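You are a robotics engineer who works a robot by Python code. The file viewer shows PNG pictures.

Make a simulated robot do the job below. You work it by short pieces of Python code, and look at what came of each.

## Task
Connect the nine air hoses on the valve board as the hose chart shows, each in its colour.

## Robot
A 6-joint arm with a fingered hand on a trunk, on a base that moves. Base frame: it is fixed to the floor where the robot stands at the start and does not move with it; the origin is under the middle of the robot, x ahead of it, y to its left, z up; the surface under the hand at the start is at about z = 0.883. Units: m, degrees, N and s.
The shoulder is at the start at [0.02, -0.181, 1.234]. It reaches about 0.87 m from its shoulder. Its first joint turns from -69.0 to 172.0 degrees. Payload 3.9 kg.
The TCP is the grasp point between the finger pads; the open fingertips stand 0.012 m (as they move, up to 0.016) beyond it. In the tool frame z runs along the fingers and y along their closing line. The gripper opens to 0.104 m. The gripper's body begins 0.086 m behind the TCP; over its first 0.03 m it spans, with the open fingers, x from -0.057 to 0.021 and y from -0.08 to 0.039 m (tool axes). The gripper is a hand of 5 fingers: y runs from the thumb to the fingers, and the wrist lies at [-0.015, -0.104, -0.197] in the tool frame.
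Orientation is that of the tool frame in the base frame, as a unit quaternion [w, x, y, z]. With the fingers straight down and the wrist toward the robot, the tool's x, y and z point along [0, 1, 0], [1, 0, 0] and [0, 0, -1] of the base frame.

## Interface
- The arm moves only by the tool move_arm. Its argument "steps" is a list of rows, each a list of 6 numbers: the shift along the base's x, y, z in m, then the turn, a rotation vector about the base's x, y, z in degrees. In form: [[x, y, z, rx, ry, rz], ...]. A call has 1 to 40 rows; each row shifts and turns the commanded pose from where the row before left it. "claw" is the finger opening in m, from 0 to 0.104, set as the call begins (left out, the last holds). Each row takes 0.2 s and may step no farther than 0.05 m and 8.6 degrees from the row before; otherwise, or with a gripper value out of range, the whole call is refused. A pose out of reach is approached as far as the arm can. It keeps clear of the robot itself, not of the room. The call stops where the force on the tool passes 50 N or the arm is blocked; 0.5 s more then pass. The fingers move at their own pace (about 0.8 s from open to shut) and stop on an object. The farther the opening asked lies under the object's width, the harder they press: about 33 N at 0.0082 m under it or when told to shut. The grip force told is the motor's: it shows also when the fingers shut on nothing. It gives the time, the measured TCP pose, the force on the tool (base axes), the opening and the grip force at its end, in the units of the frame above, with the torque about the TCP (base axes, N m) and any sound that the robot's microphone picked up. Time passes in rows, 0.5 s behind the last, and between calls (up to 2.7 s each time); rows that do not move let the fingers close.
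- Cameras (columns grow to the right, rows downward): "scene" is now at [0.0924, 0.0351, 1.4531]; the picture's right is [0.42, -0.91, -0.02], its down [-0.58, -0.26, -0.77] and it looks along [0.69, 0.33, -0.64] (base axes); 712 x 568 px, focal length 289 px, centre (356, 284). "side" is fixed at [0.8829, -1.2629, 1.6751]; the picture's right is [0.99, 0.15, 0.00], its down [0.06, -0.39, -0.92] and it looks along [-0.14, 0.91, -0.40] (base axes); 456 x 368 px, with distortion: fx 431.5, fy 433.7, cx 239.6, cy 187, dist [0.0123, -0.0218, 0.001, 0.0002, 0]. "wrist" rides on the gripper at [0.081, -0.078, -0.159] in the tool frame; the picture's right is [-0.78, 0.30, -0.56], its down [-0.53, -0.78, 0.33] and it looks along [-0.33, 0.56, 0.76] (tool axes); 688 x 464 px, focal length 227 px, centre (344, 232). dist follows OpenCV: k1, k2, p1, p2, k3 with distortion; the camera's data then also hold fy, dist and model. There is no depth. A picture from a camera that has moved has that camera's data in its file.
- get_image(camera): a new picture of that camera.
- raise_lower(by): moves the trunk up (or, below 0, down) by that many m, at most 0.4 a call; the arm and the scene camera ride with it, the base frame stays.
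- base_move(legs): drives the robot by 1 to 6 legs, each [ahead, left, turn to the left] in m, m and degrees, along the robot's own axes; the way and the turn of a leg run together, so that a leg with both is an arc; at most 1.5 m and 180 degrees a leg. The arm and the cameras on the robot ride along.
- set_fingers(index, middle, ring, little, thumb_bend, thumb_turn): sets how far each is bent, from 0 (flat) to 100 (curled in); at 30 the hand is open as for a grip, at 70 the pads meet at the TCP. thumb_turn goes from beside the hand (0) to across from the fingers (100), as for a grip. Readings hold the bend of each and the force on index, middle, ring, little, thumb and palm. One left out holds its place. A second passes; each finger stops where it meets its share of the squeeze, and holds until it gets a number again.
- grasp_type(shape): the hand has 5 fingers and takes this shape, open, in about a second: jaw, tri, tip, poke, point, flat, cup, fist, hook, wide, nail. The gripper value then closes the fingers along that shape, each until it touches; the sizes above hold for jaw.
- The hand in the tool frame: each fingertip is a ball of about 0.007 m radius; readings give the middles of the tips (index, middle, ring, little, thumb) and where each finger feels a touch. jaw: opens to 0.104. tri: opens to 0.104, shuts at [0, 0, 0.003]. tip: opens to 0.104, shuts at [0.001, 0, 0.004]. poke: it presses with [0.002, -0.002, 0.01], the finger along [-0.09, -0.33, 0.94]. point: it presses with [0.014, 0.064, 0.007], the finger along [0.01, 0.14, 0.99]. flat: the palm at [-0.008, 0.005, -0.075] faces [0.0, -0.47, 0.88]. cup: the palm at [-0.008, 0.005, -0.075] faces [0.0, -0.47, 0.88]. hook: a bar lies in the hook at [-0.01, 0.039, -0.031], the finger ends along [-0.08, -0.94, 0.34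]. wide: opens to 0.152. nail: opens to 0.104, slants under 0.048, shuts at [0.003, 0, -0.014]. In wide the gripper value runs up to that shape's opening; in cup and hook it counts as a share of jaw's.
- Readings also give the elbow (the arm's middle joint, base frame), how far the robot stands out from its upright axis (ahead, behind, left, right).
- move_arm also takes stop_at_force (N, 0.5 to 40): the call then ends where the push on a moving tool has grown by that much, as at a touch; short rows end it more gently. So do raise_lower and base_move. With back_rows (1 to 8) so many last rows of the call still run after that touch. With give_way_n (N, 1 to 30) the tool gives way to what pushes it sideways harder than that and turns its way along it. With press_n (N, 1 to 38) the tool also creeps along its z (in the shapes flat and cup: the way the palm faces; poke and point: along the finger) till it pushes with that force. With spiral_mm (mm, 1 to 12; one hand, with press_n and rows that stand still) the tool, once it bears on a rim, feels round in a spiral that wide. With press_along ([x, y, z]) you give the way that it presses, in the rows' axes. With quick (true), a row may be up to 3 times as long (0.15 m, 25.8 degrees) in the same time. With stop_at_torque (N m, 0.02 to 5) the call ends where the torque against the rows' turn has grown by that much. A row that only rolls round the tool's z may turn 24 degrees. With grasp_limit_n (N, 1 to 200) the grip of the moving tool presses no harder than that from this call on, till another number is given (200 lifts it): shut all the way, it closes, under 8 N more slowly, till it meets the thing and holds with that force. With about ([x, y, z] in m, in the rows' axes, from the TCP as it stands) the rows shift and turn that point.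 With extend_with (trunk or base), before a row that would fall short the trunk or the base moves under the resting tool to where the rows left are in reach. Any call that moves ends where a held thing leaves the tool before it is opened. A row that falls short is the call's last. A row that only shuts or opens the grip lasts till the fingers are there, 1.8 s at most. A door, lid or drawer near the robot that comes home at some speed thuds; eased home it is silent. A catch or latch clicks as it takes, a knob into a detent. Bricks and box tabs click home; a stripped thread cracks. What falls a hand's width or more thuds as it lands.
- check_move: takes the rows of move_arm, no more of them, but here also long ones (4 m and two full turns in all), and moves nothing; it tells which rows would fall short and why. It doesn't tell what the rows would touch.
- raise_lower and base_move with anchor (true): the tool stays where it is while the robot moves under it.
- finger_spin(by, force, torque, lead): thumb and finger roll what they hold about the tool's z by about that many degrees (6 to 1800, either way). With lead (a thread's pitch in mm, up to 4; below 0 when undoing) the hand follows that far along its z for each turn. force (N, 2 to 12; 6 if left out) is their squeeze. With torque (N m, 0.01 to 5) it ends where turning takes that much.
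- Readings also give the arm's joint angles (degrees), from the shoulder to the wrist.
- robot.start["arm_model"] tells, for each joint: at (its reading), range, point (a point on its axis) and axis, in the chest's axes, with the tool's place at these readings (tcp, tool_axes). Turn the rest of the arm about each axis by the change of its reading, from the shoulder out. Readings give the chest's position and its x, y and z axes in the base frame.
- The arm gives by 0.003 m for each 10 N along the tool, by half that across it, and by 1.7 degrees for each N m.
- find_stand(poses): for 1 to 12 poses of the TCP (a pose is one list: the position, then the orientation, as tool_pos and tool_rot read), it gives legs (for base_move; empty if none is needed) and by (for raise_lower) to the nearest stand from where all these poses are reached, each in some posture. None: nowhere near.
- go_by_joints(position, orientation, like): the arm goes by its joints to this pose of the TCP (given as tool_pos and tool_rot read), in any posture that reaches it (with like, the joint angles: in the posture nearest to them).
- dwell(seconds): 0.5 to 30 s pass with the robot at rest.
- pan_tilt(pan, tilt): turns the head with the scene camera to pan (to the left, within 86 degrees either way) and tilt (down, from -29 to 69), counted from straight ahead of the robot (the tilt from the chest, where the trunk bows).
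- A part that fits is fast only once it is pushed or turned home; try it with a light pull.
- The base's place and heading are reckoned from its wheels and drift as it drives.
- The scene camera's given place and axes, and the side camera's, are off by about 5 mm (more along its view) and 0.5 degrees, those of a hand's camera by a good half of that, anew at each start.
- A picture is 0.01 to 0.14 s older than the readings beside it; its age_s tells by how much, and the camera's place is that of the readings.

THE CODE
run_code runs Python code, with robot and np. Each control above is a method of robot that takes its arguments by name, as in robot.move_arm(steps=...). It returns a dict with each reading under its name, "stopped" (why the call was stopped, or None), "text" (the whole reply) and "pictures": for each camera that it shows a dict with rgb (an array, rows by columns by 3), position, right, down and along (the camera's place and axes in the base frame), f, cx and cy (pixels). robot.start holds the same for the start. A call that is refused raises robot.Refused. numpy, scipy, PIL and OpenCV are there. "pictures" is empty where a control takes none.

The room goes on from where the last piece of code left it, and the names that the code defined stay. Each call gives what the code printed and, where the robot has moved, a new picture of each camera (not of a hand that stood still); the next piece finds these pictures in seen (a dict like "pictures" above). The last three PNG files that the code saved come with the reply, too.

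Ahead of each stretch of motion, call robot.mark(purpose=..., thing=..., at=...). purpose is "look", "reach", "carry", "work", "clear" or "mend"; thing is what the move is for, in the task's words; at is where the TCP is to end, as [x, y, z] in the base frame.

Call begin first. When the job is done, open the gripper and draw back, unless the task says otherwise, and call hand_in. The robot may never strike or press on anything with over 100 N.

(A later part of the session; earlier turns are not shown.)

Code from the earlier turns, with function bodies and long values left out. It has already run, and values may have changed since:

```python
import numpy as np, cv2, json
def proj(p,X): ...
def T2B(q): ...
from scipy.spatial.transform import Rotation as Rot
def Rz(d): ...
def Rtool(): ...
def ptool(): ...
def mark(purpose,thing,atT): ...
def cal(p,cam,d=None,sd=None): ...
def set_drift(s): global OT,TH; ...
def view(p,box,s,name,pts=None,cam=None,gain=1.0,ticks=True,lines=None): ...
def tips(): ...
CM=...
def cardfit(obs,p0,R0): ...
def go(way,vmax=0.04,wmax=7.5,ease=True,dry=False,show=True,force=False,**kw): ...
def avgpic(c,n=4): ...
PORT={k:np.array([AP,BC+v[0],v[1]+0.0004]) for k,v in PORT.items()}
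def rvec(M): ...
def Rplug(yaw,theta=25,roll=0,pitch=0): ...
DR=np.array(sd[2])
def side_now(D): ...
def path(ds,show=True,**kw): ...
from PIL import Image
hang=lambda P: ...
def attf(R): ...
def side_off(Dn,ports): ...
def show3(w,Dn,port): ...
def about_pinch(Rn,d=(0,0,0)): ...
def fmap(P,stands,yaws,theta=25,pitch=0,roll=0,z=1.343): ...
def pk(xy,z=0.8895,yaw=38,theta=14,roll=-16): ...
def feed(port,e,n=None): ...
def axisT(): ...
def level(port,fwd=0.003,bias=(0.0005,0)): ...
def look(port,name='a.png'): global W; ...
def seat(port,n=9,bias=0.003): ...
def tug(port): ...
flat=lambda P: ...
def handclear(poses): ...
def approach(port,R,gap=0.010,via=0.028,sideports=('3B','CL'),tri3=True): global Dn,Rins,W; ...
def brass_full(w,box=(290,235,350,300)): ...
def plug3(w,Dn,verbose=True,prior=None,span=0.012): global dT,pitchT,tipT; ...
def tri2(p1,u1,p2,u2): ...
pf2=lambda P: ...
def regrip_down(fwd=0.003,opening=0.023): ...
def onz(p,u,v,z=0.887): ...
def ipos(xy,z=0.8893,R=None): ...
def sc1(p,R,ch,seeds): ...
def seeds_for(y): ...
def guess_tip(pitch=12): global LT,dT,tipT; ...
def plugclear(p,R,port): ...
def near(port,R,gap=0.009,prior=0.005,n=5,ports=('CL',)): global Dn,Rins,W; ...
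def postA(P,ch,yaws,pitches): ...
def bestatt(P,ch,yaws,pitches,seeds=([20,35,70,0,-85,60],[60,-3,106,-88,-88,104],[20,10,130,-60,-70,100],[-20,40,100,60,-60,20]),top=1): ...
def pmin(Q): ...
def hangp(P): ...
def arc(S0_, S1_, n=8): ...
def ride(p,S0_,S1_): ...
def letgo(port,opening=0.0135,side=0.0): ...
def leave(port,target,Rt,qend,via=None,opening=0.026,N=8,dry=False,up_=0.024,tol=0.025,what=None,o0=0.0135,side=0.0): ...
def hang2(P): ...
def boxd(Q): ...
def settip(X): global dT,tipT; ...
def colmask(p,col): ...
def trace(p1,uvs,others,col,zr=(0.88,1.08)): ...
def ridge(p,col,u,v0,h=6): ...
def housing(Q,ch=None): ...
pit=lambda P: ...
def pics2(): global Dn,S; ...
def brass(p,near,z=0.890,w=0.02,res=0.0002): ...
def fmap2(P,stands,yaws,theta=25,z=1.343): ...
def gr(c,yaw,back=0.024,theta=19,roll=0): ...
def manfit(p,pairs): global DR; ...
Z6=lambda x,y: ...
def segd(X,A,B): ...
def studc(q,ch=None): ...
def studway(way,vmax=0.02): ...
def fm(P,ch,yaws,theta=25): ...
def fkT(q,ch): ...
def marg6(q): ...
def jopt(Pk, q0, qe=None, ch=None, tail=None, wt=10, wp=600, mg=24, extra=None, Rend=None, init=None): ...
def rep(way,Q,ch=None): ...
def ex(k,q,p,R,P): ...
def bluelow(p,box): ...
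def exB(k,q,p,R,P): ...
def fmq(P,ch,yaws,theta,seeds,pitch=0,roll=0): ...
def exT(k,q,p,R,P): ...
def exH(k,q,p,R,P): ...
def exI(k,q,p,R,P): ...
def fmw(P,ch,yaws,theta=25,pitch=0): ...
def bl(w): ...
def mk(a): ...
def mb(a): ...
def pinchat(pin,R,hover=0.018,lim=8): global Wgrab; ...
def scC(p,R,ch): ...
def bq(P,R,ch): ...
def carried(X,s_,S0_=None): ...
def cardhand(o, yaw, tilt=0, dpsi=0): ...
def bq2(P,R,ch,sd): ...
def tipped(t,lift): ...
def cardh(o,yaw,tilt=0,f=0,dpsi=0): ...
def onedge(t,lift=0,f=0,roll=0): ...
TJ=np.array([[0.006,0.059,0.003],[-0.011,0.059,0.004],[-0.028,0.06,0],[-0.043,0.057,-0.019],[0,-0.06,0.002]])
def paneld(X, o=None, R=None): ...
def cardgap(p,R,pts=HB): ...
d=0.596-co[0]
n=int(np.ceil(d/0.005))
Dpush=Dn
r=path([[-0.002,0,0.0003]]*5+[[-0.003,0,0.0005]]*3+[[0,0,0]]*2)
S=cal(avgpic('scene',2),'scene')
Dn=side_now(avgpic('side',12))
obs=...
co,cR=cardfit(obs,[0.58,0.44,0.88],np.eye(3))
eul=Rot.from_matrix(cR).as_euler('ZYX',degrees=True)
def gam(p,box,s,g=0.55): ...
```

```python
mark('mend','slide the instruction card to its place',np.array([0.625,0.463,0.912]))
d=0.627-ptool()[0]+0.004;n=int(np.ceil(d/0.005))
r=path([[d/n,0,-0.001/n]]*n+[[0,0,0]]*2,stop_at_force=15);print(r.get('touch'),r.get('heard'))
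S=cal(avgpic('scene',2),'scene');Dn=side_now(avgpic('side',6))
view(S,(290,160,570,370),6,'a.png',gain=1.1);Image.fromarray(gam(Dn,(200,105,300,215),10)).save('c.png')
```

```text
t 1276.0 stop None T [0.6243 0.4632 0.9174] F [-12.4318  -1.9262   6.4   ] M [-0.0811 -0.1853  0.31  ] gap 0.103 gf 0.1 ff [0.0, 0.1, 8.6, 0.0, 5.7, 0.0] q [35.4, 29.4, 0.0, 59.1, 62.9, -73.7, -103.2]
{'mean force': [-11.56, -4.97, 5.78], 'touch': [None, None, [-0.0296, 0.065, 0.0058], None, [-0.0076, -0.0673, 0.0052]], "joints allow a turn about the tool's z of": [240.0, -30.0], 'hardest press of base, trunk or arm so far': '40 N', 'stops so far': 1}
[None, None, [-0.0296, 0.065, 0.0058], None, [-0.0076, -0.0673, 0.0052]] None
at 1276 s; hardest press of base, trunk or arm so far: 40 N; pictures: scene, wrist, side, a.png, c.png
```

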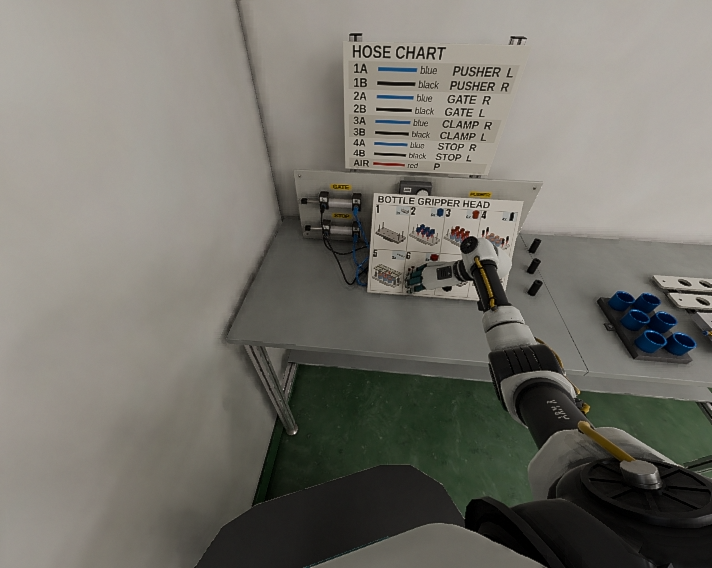

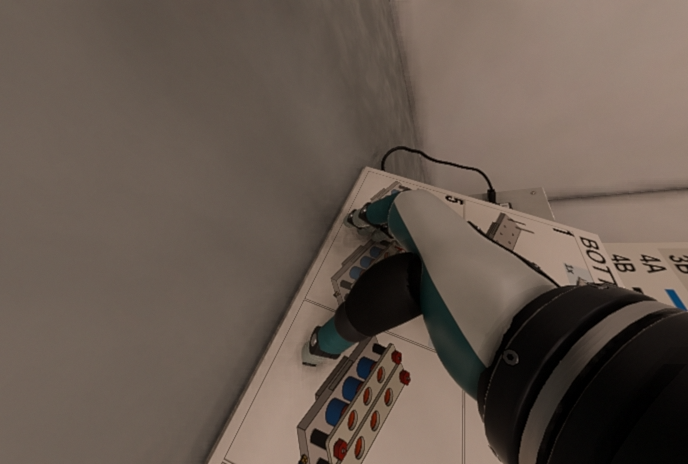

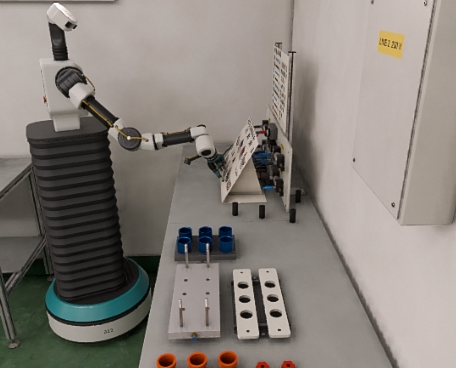

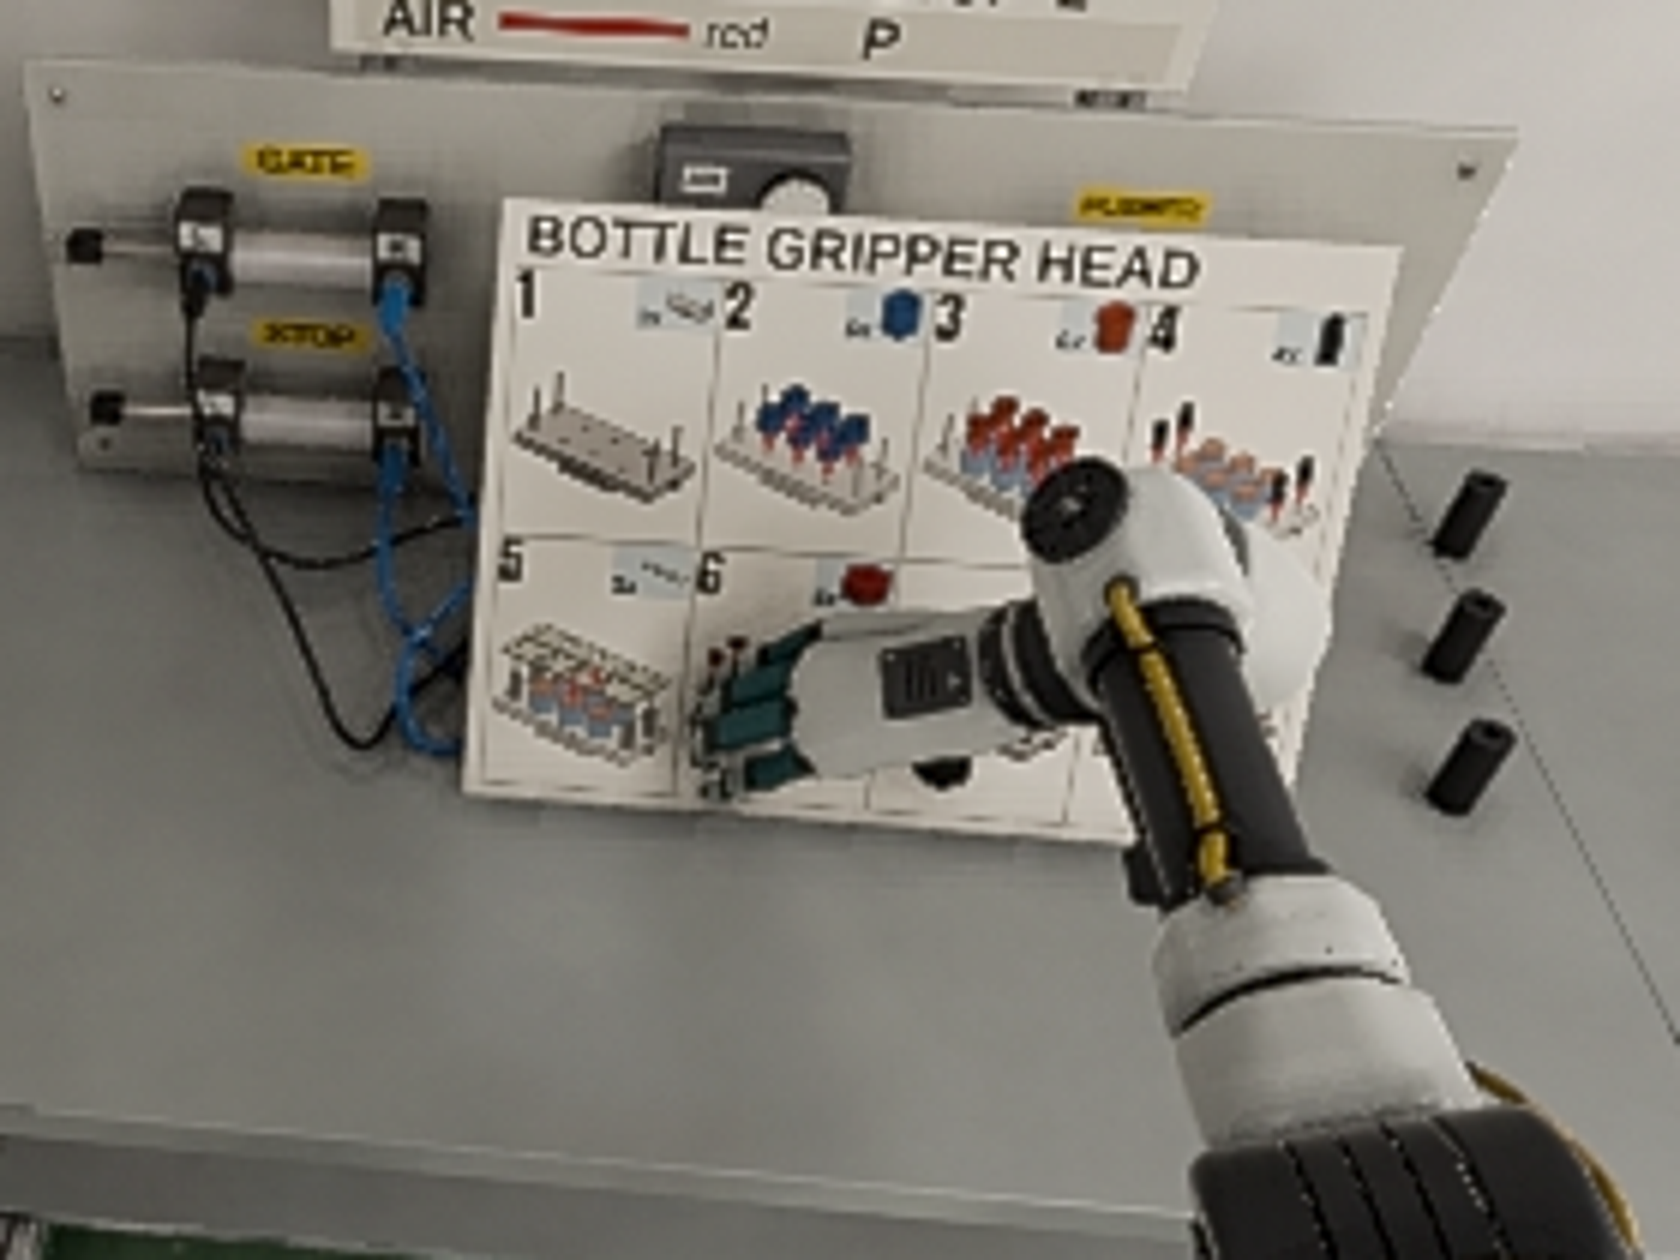

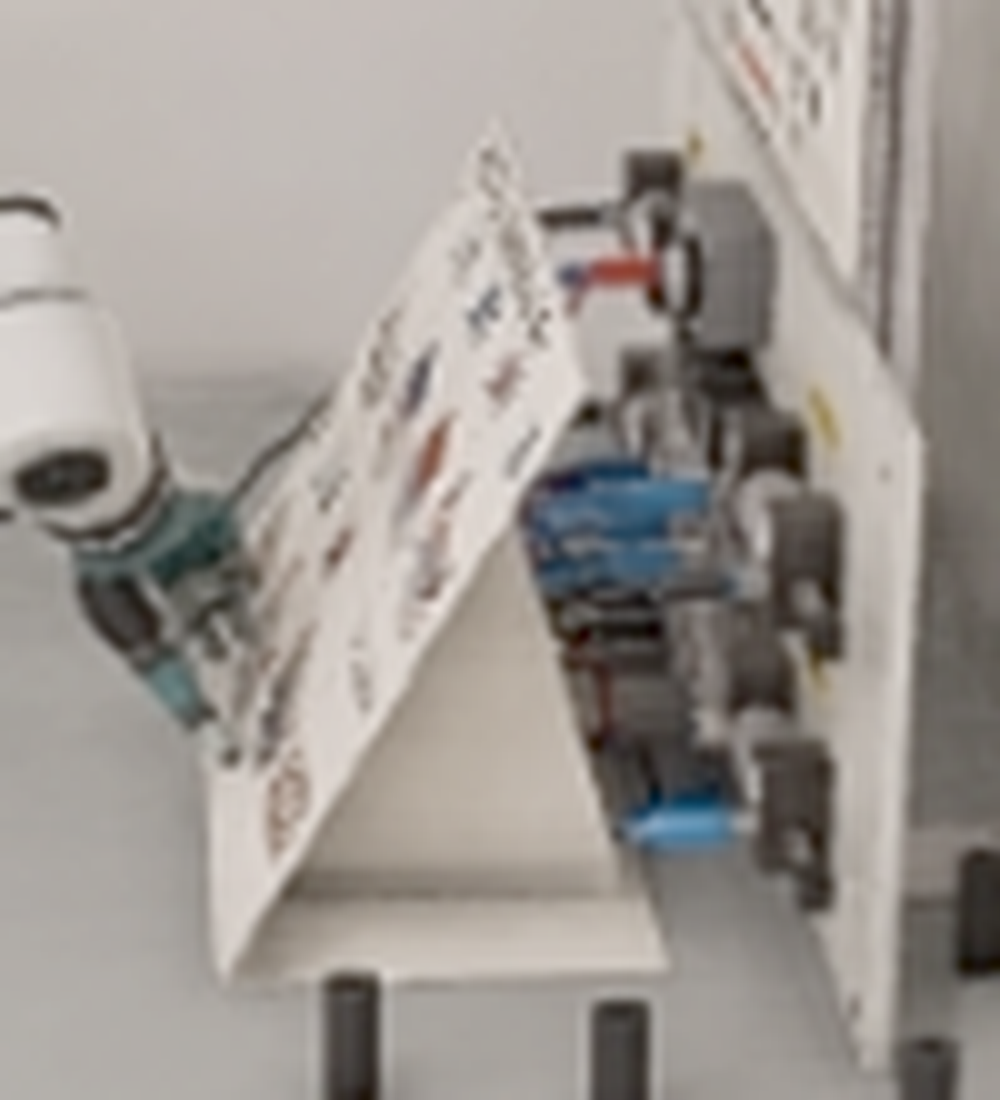

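```python
mark('clear','instruction card',ptool()+[-0.04,0,0.0])
r=path([[-0.003,0,0]]*10+[[0,0,0]]*2);print(r.get('touch'),r.get('heard'))
S=cal(avgpic('scene',2),'scene');Dn=side_now(avgpic('side',6))
view(S,(290,160,570,370),6,'a.png',gain=1.1);Image.fromarray(gam(Dn,(200,105,300,215),10)).save('c.png')
```

```text
t 1278.5 stop None T [0.6014 0.464  0.9137] F [-1.2888 -0.1699  0.8   ] M [ 0.0624 -0.0376  0.08  ] gap 0.0991 gf 0.1 ff [0.0, 0.0, 1.4, 0.0, 0.0, 0.0] q [27.1, 31.3, 0.0, 70.9, 64.6, -72.7, -96.9]
{'mean force': [-0.7, -1.08, 0.74], 'touch': [None, None, [-0.0298, 0.0644, 0.0072], None, None], "joints allow a turn about the tool's z of": [250.0, -80.0], 'hardest press of base, trunk or arm so far': '40 N', 'stops so far': 1}
[None, None, [-0.0298, 0.0644, 0.0072], None, None] None
at 1279 s; hardest press of base, trunk or arm so far: 40 N; pictures: scene, wrist, side, a.png, c.png
```

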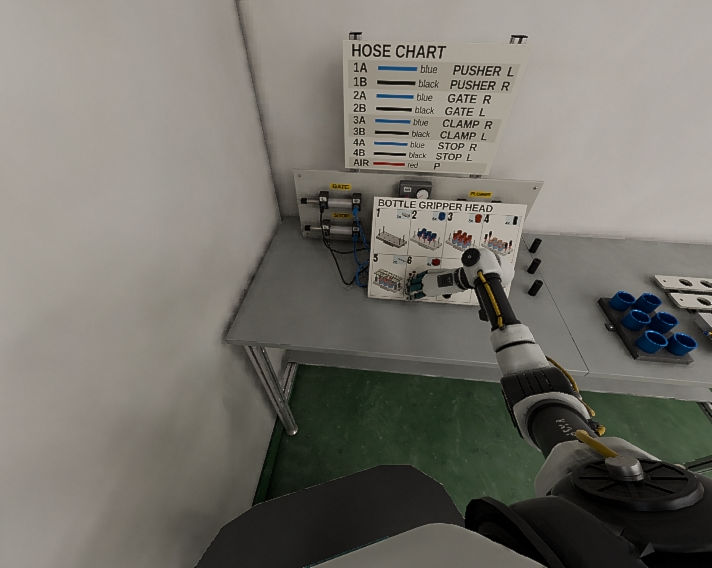

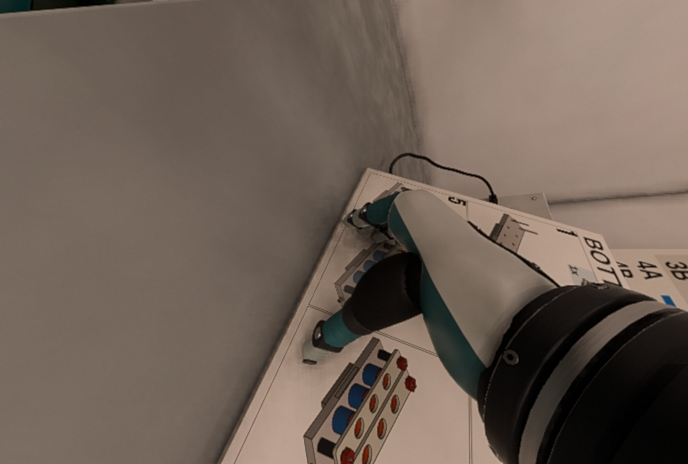

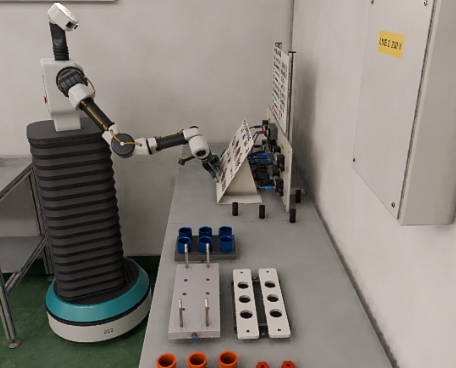

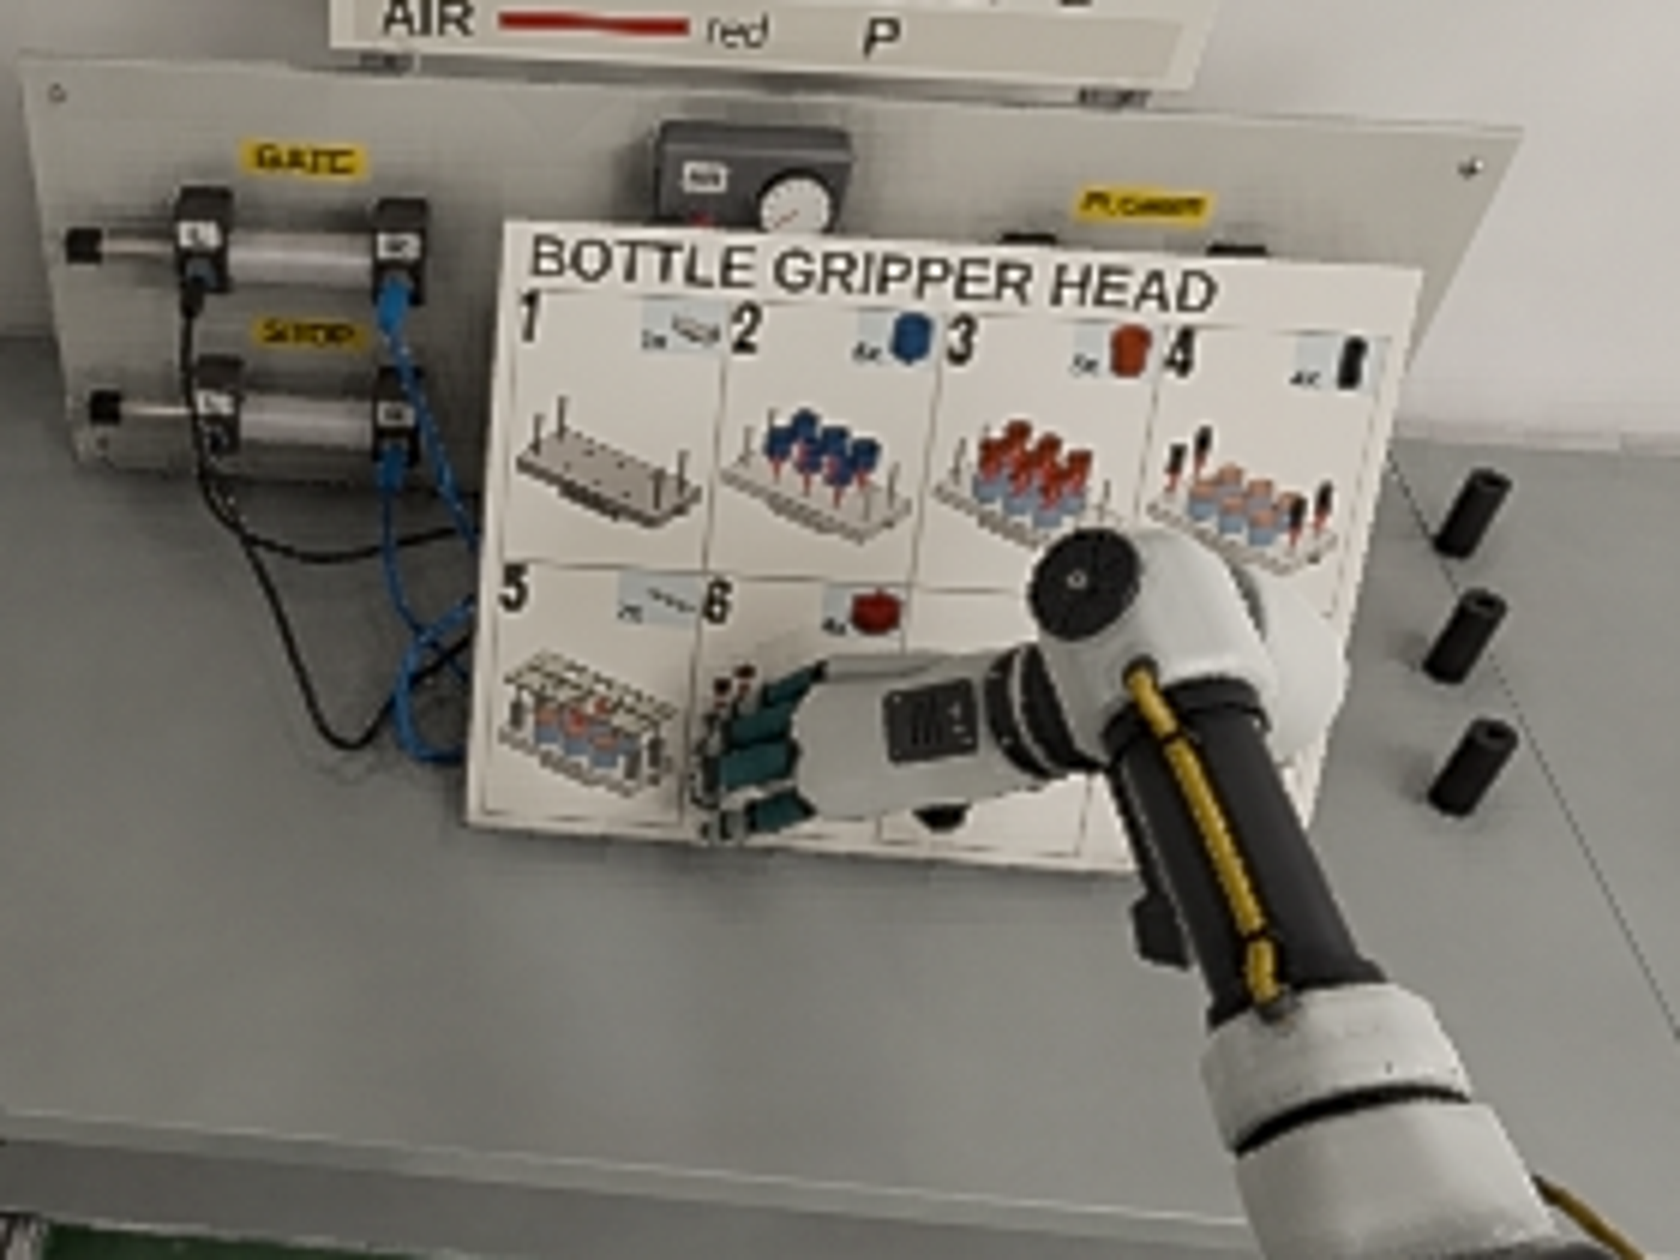

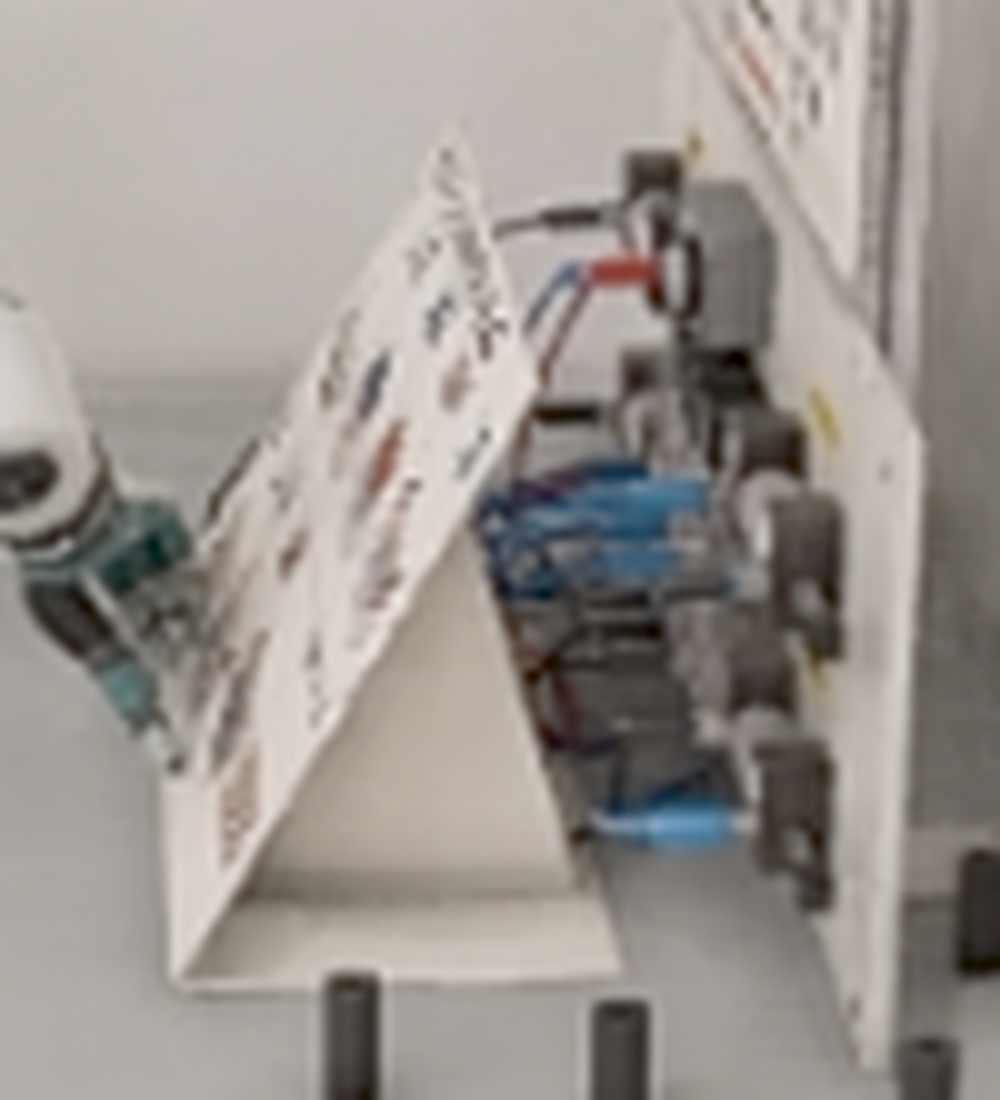

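```python
r=path([[-0.003,0,0]]*6+[[0,0,0]]*2);print(r.get('touch'),r.get('heard'))
S=cal(avgpic('scene',2),'scene');Dn=side_now(avgpic('side',6))
view(S,(290,160,570,370),6,'a.png',gain=1.1);Image.fromarray(gam(Dn,(200,105,300,215),10)).save('c.png')
```

```text
t 1280.3 stop None T [0.583  0.4633 0.9146] F [-0.6681  0.5947  0.5   ] M [ 0.0264 -0.0175  0.03  ] gap 0.0991 gf 0.0 ff [0.1, 0.0, 0.4, 0.0, 0.0, 0.1] q [22.2, 32.8, 0.0, 77.6, 65.7, -71.9, -93.4]
{'mean force': [-0.23, -0.69, 0.16], 'touch': [None, None, [-0.0321, 0.0634, 0.0066], None, None], "joints allow a turn about the tool's z of": [250.0, -80.0], 'hardest press of base, trunk or arm so far': '40 N', 'stops so far': 1}
[None, None, [-0.0321, 0.0634, 0.0066], None, None] None
at 1280 s; hardest press of base, trunk or arm so far: 40 N; pictures: scene, wrist, side, a.png, c.png
```

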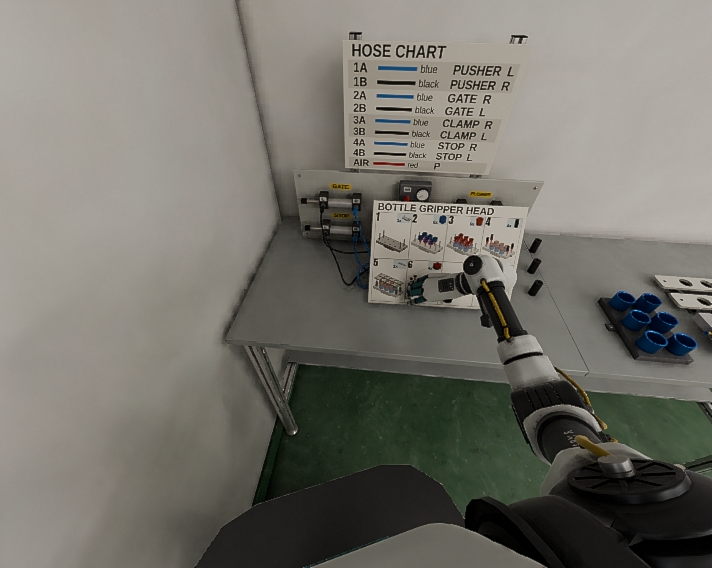

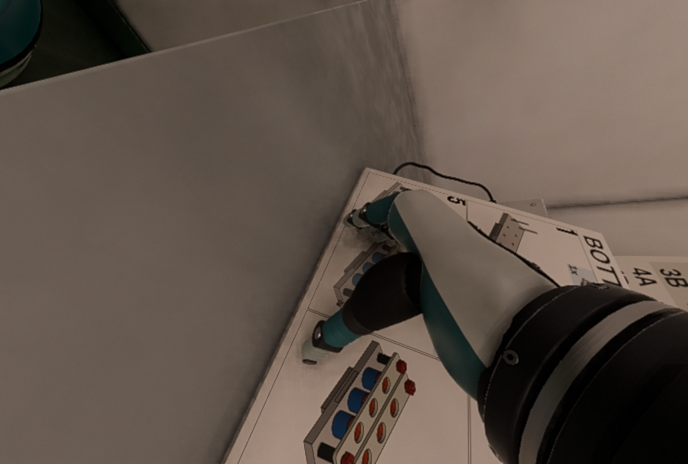

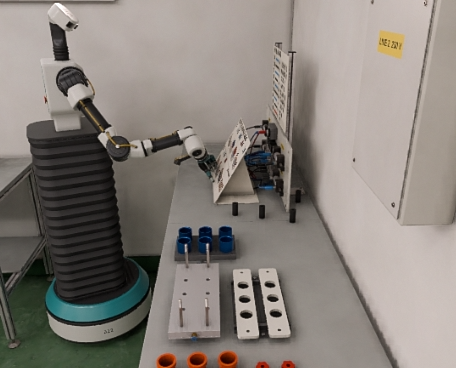

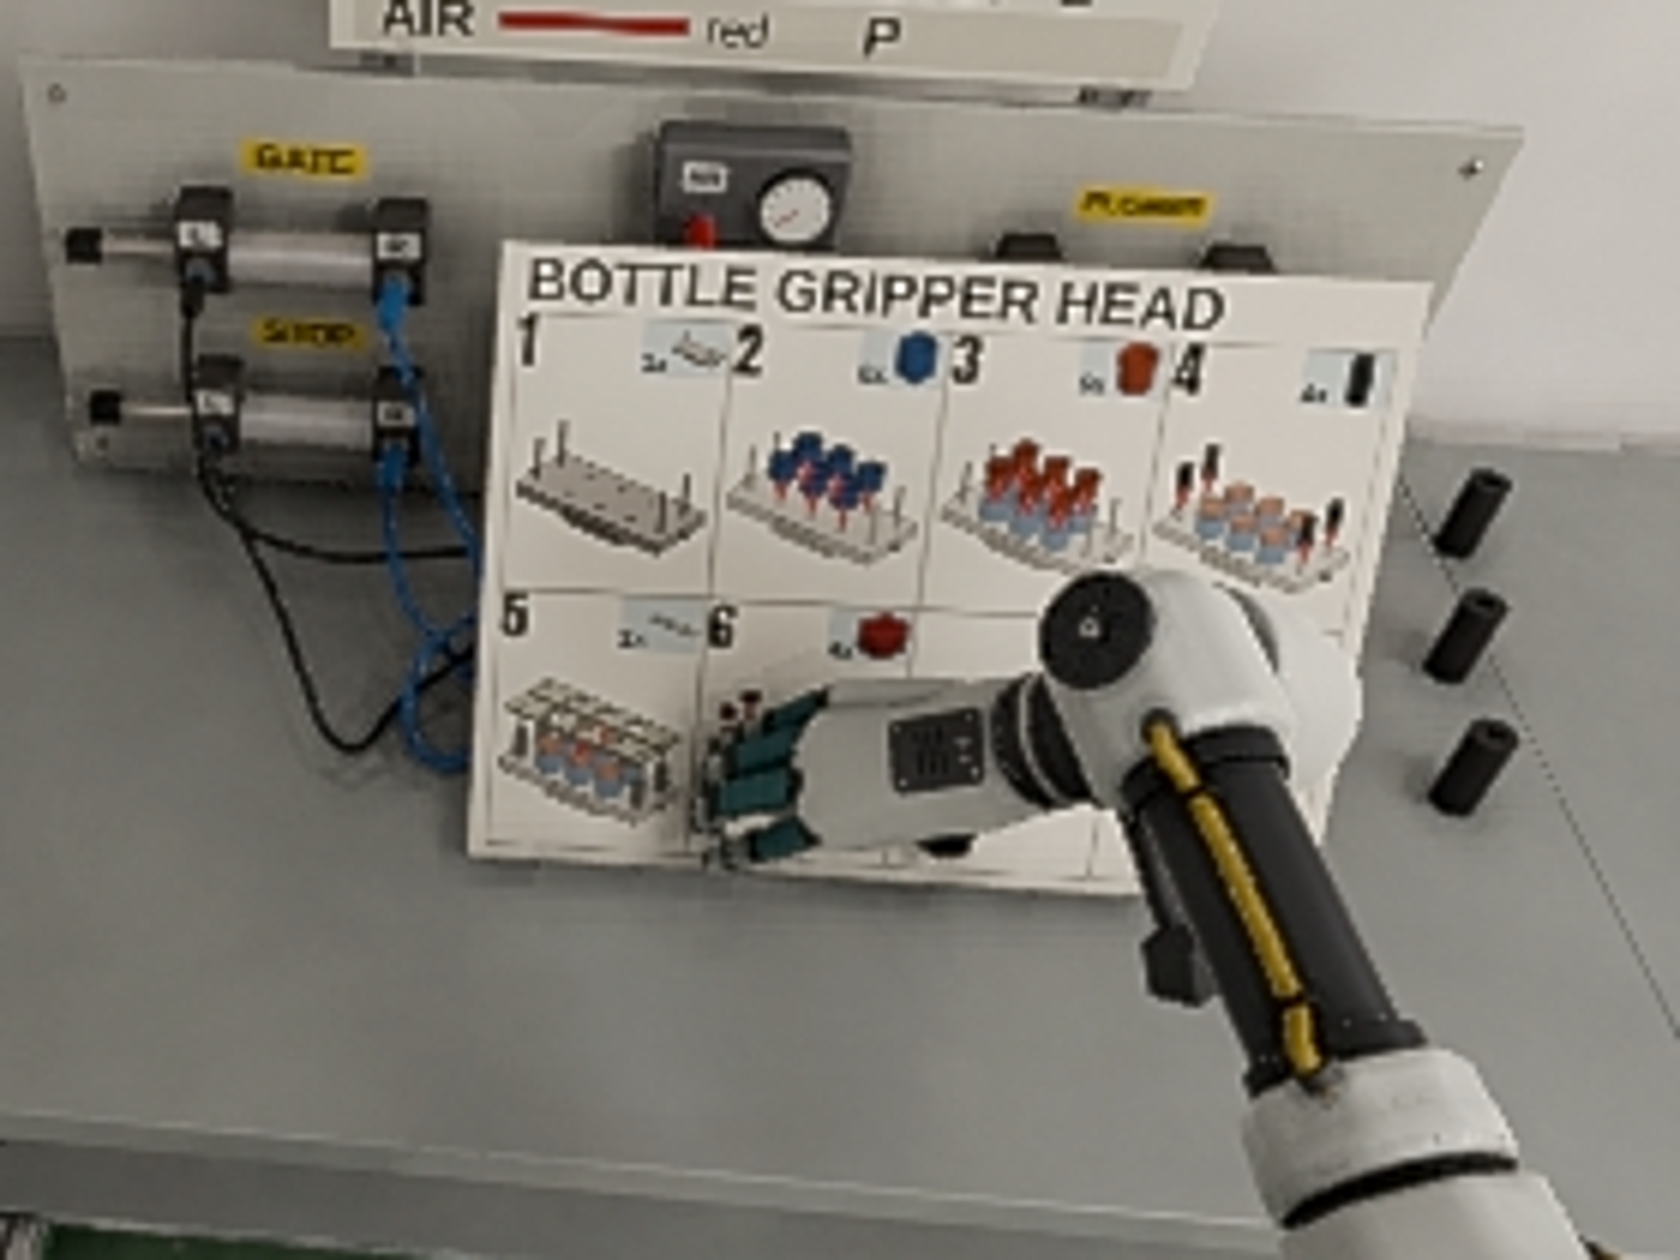

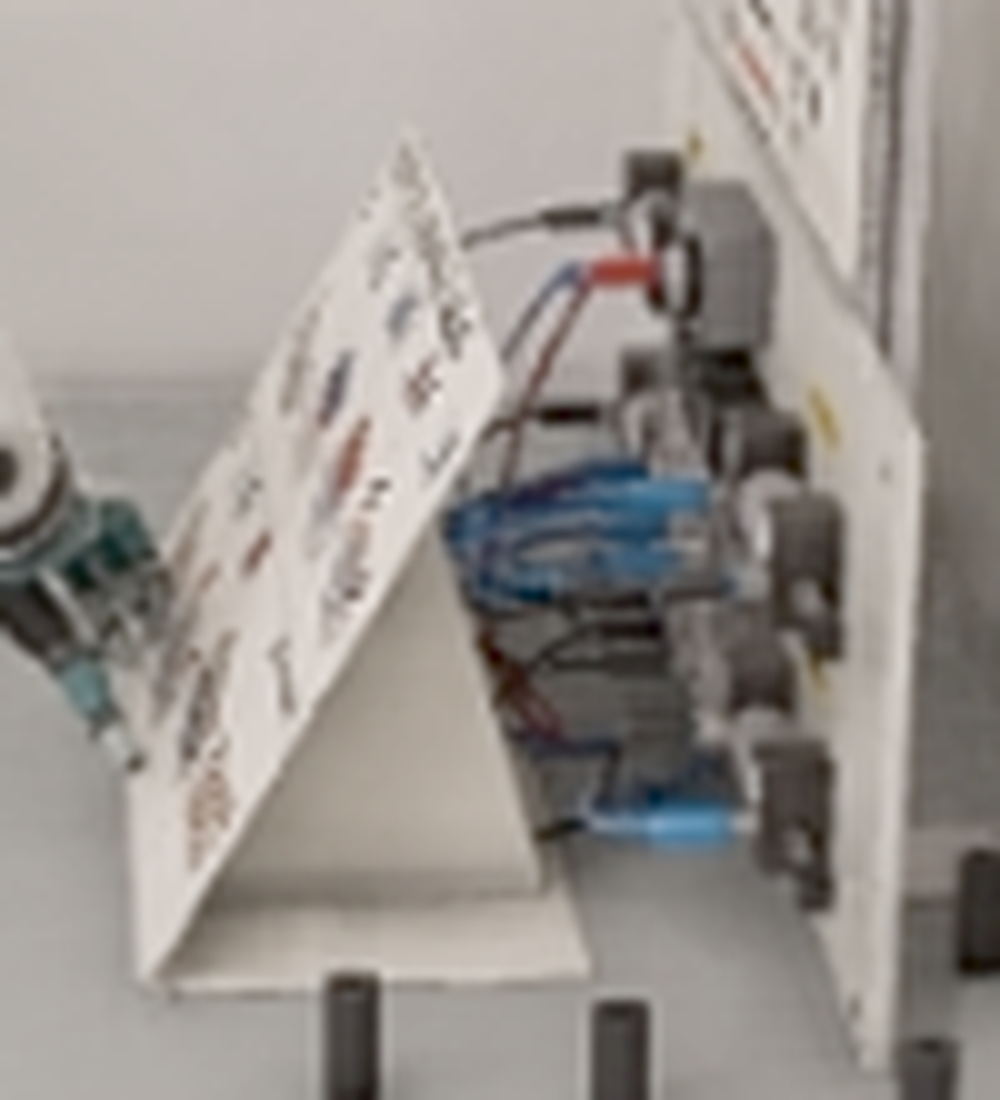

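```python
obs=[(S,'TL',290+503/6,160+241/6),(S,'TR',290+1437/6,160+284/6),(S,'BL',290+468/6,160+855/6),(Dn,'BR',200+140/10-.2,105+984/10-.3),(Dn,'KR',200+590/10-.2,105+975/10-.3),(Dn,'TR',200+505/10-.2,105+380/10-.3),(Dn,'TL',200+408/10-.2,105+120/10-.3)]
co,cR=cardfit(obs,[0.58,0.44,0.88],np.eye(3));eul=Rot.from_matrix(cR).as_euler('ZYX',degrees=True);print(co,eul)
cR=Rz(eul[0]);co[2]=0.883;print(paneld(tips())[0])
# home pose from the first pictures, by the same method
dr=DR.copy();set_drift(np.zeros(3));DR=np.zeros(3)
S0_=cal(robot.start['pictures']['scene'],'scene');D0_=side_now(robot.start['pictures']['side'])
view(S0_,(180,170,360,325),8,'a.png',gain=1.1,pts=[np.array([0.6225,0.439,0.881])+Rz(-2.4)@np.array(v) for v in CM.values()]+[PORT['GL'],PORT['PR']])
DR=dr;set_drift(DR)
Rq=Rz(10)@Rtool();p0=ptool()
way=[(p0+[-0.014,-0.015,0],Rtool(),0.01),(np.array([0.570,0.345,0.912]),Rq,0.015),(np.array([0.60,0.335,0.912]),Rq,0.005),(np.array([0.642,0.335,0.912]),Rq)]
print(go(way,dry=True,vmax=0.02,wmax=3));print([paneld(w[0]+TJ@w[1].T)[0].round(3) for w in way])
```

```text
res [ 0.3  0.1 -0.5 -0.4  0.3 -0.3  0.1  0.2 -0.6 -0.8 -0.3  0.7 -0.   0.1]
[0.5857 0.4322 0.8853] [ 1.4396 -0.3055  0.1517]
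[0.0202 0.0107 0.0057 0.013  0.0111]
rows 19 err 0.233 qmin [  19.   33.   11.   64.  -85. -142.] qmax [ 60.  44.  79.  82. -71. -94.] qend [  46.   38.   36.   70.  -84. -129.] step 25.0 elbow minz 1.097 wrist max a,b 0.563 0.348
    hand a<=0.661 (end 0.661) z>=0.914 b<=0.520 | cam a<=0.528
would fall short: row 17, 18, 19 (row 17: the arm is stretched; short by 0.014 m and 0.0 degrees; the last pose is in reach with the trunk moved by -0.1 m; with extend_with the robot looks for a place from which the rows are in reach)
fingertips at the last pose, as now bent (base frame): [[0.503, 0.55, 0.906], [0.516, 0.559, 0.913], [0.526, 0.567, 0.925], [0.532, 0.565, 0.948], [0.566, 0.452, 0.91]]
False
[array([0.033, 0.023, 0.018, 0.026, 0.023]), array([0.042, 0.032, 0.027, 0.035, 0.014]), array([ 0.016,  0.007,  0.001,  0.009, -0.012]), array([-0.02 , -0.03 , -0.035, -0.027, -0.048])]
at 1280 s; hardest press of base, trunk or arm so far: 40 N; pictures: scene, wrist, side, a.png
```

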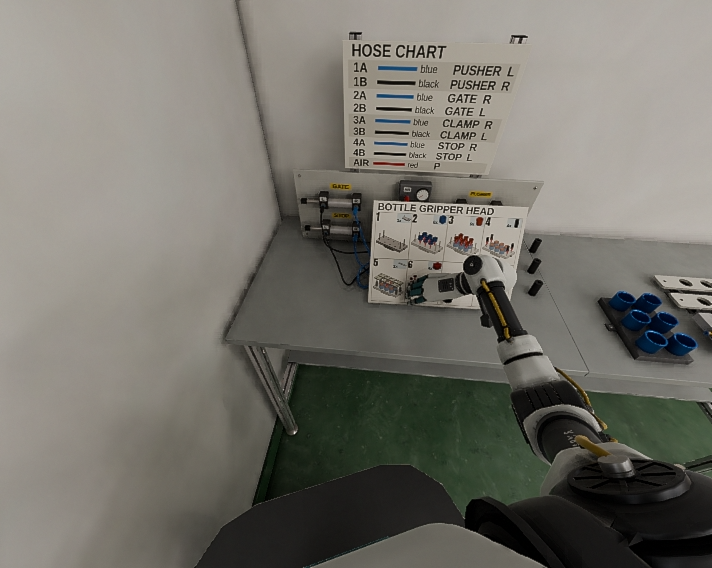

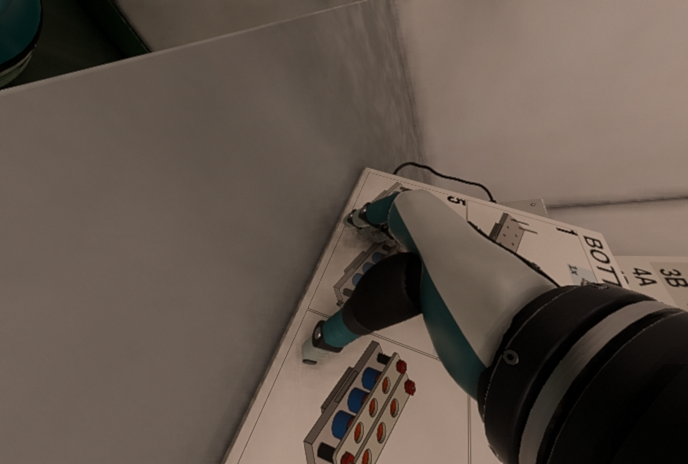

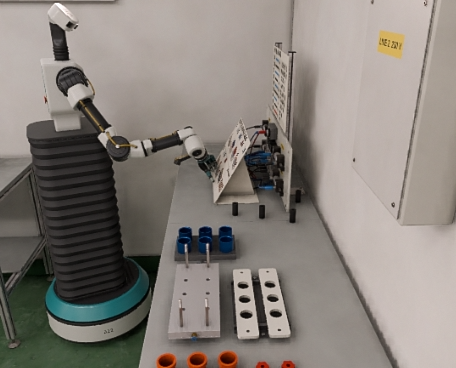

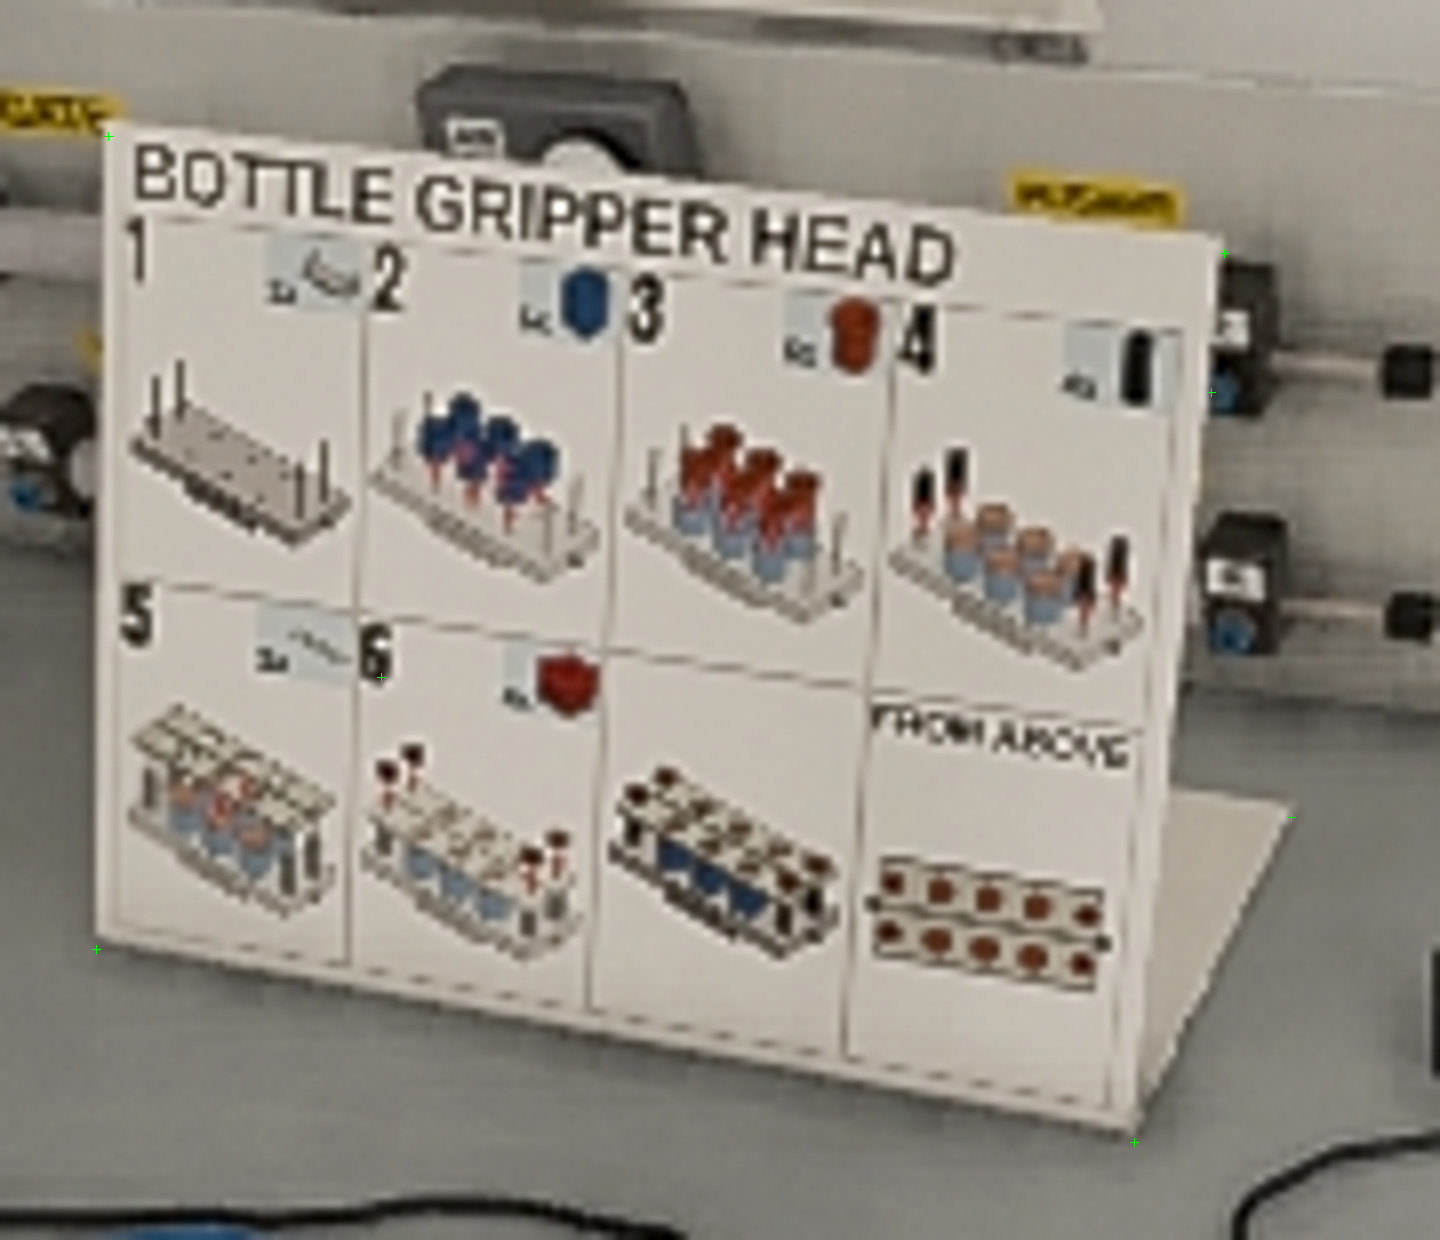

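```python
Rq=Rplug(192,theta=-46)
Rm=Rot.from_rotvec(rvec(Rq@Rtool().T)*0.25).as_matrix()@Rtool()
way=[(p0+[-0.014,-0.015,0],Rm,0.01),(np.array([0.570,0.345,0.912]),Rq,0.015),(np.array([0.59,0.335,0.912]),Rq,0.005),(np.array([0.642,0.335,0.912]),Rq)]
print(go(way,dry=True,vmax=0.02,wmax=3));print([paneld(w[0]+TJ@w[1].T)[0].round(3) for w in way])
p,R=way[-1];print('camera',p+R@np.array([0.087,-0.084,-0.168]),'tips',(p+TJ@R.T).round(3))
```

```text
rows 18 err 0.01 qmin [  10.   33.   22.   66.  -71. -151.] qmax [ 48.  50.  81. 100. -58. -95.] qend [  48.   41.   22.   84.  -71. -151.] step 17.0 elbow minz 1.096 wrist max a,b 0.533 0.347
    hand a<=0.645 (end 0.645) z>=0.910 b<=0.520 | cam a<=0.496
True
[array([0.034, 0.025, 0.021, 0.031, 0.021]), array([0.036, 0.031, 0.032, 0.046, 0.017]), array([ 0.019,  0.014,  0.014,  0.029, -0.   ]), array([-0.026, -0.031, -0.031, -0.016, -0.045])]
camera [0.4821 0.2151 0.9661] tips [[0.628 0.392 0.906]
 [0.64  0.395 0.917]
 [0.649 0.398 0.932]
 [0.646 0.394 0.956]
 [0.656 0.277 0.911]]
at 1280 s; hardest press of base, trunk or arm so far: 40 N; pictures: scene, wrist, side
```

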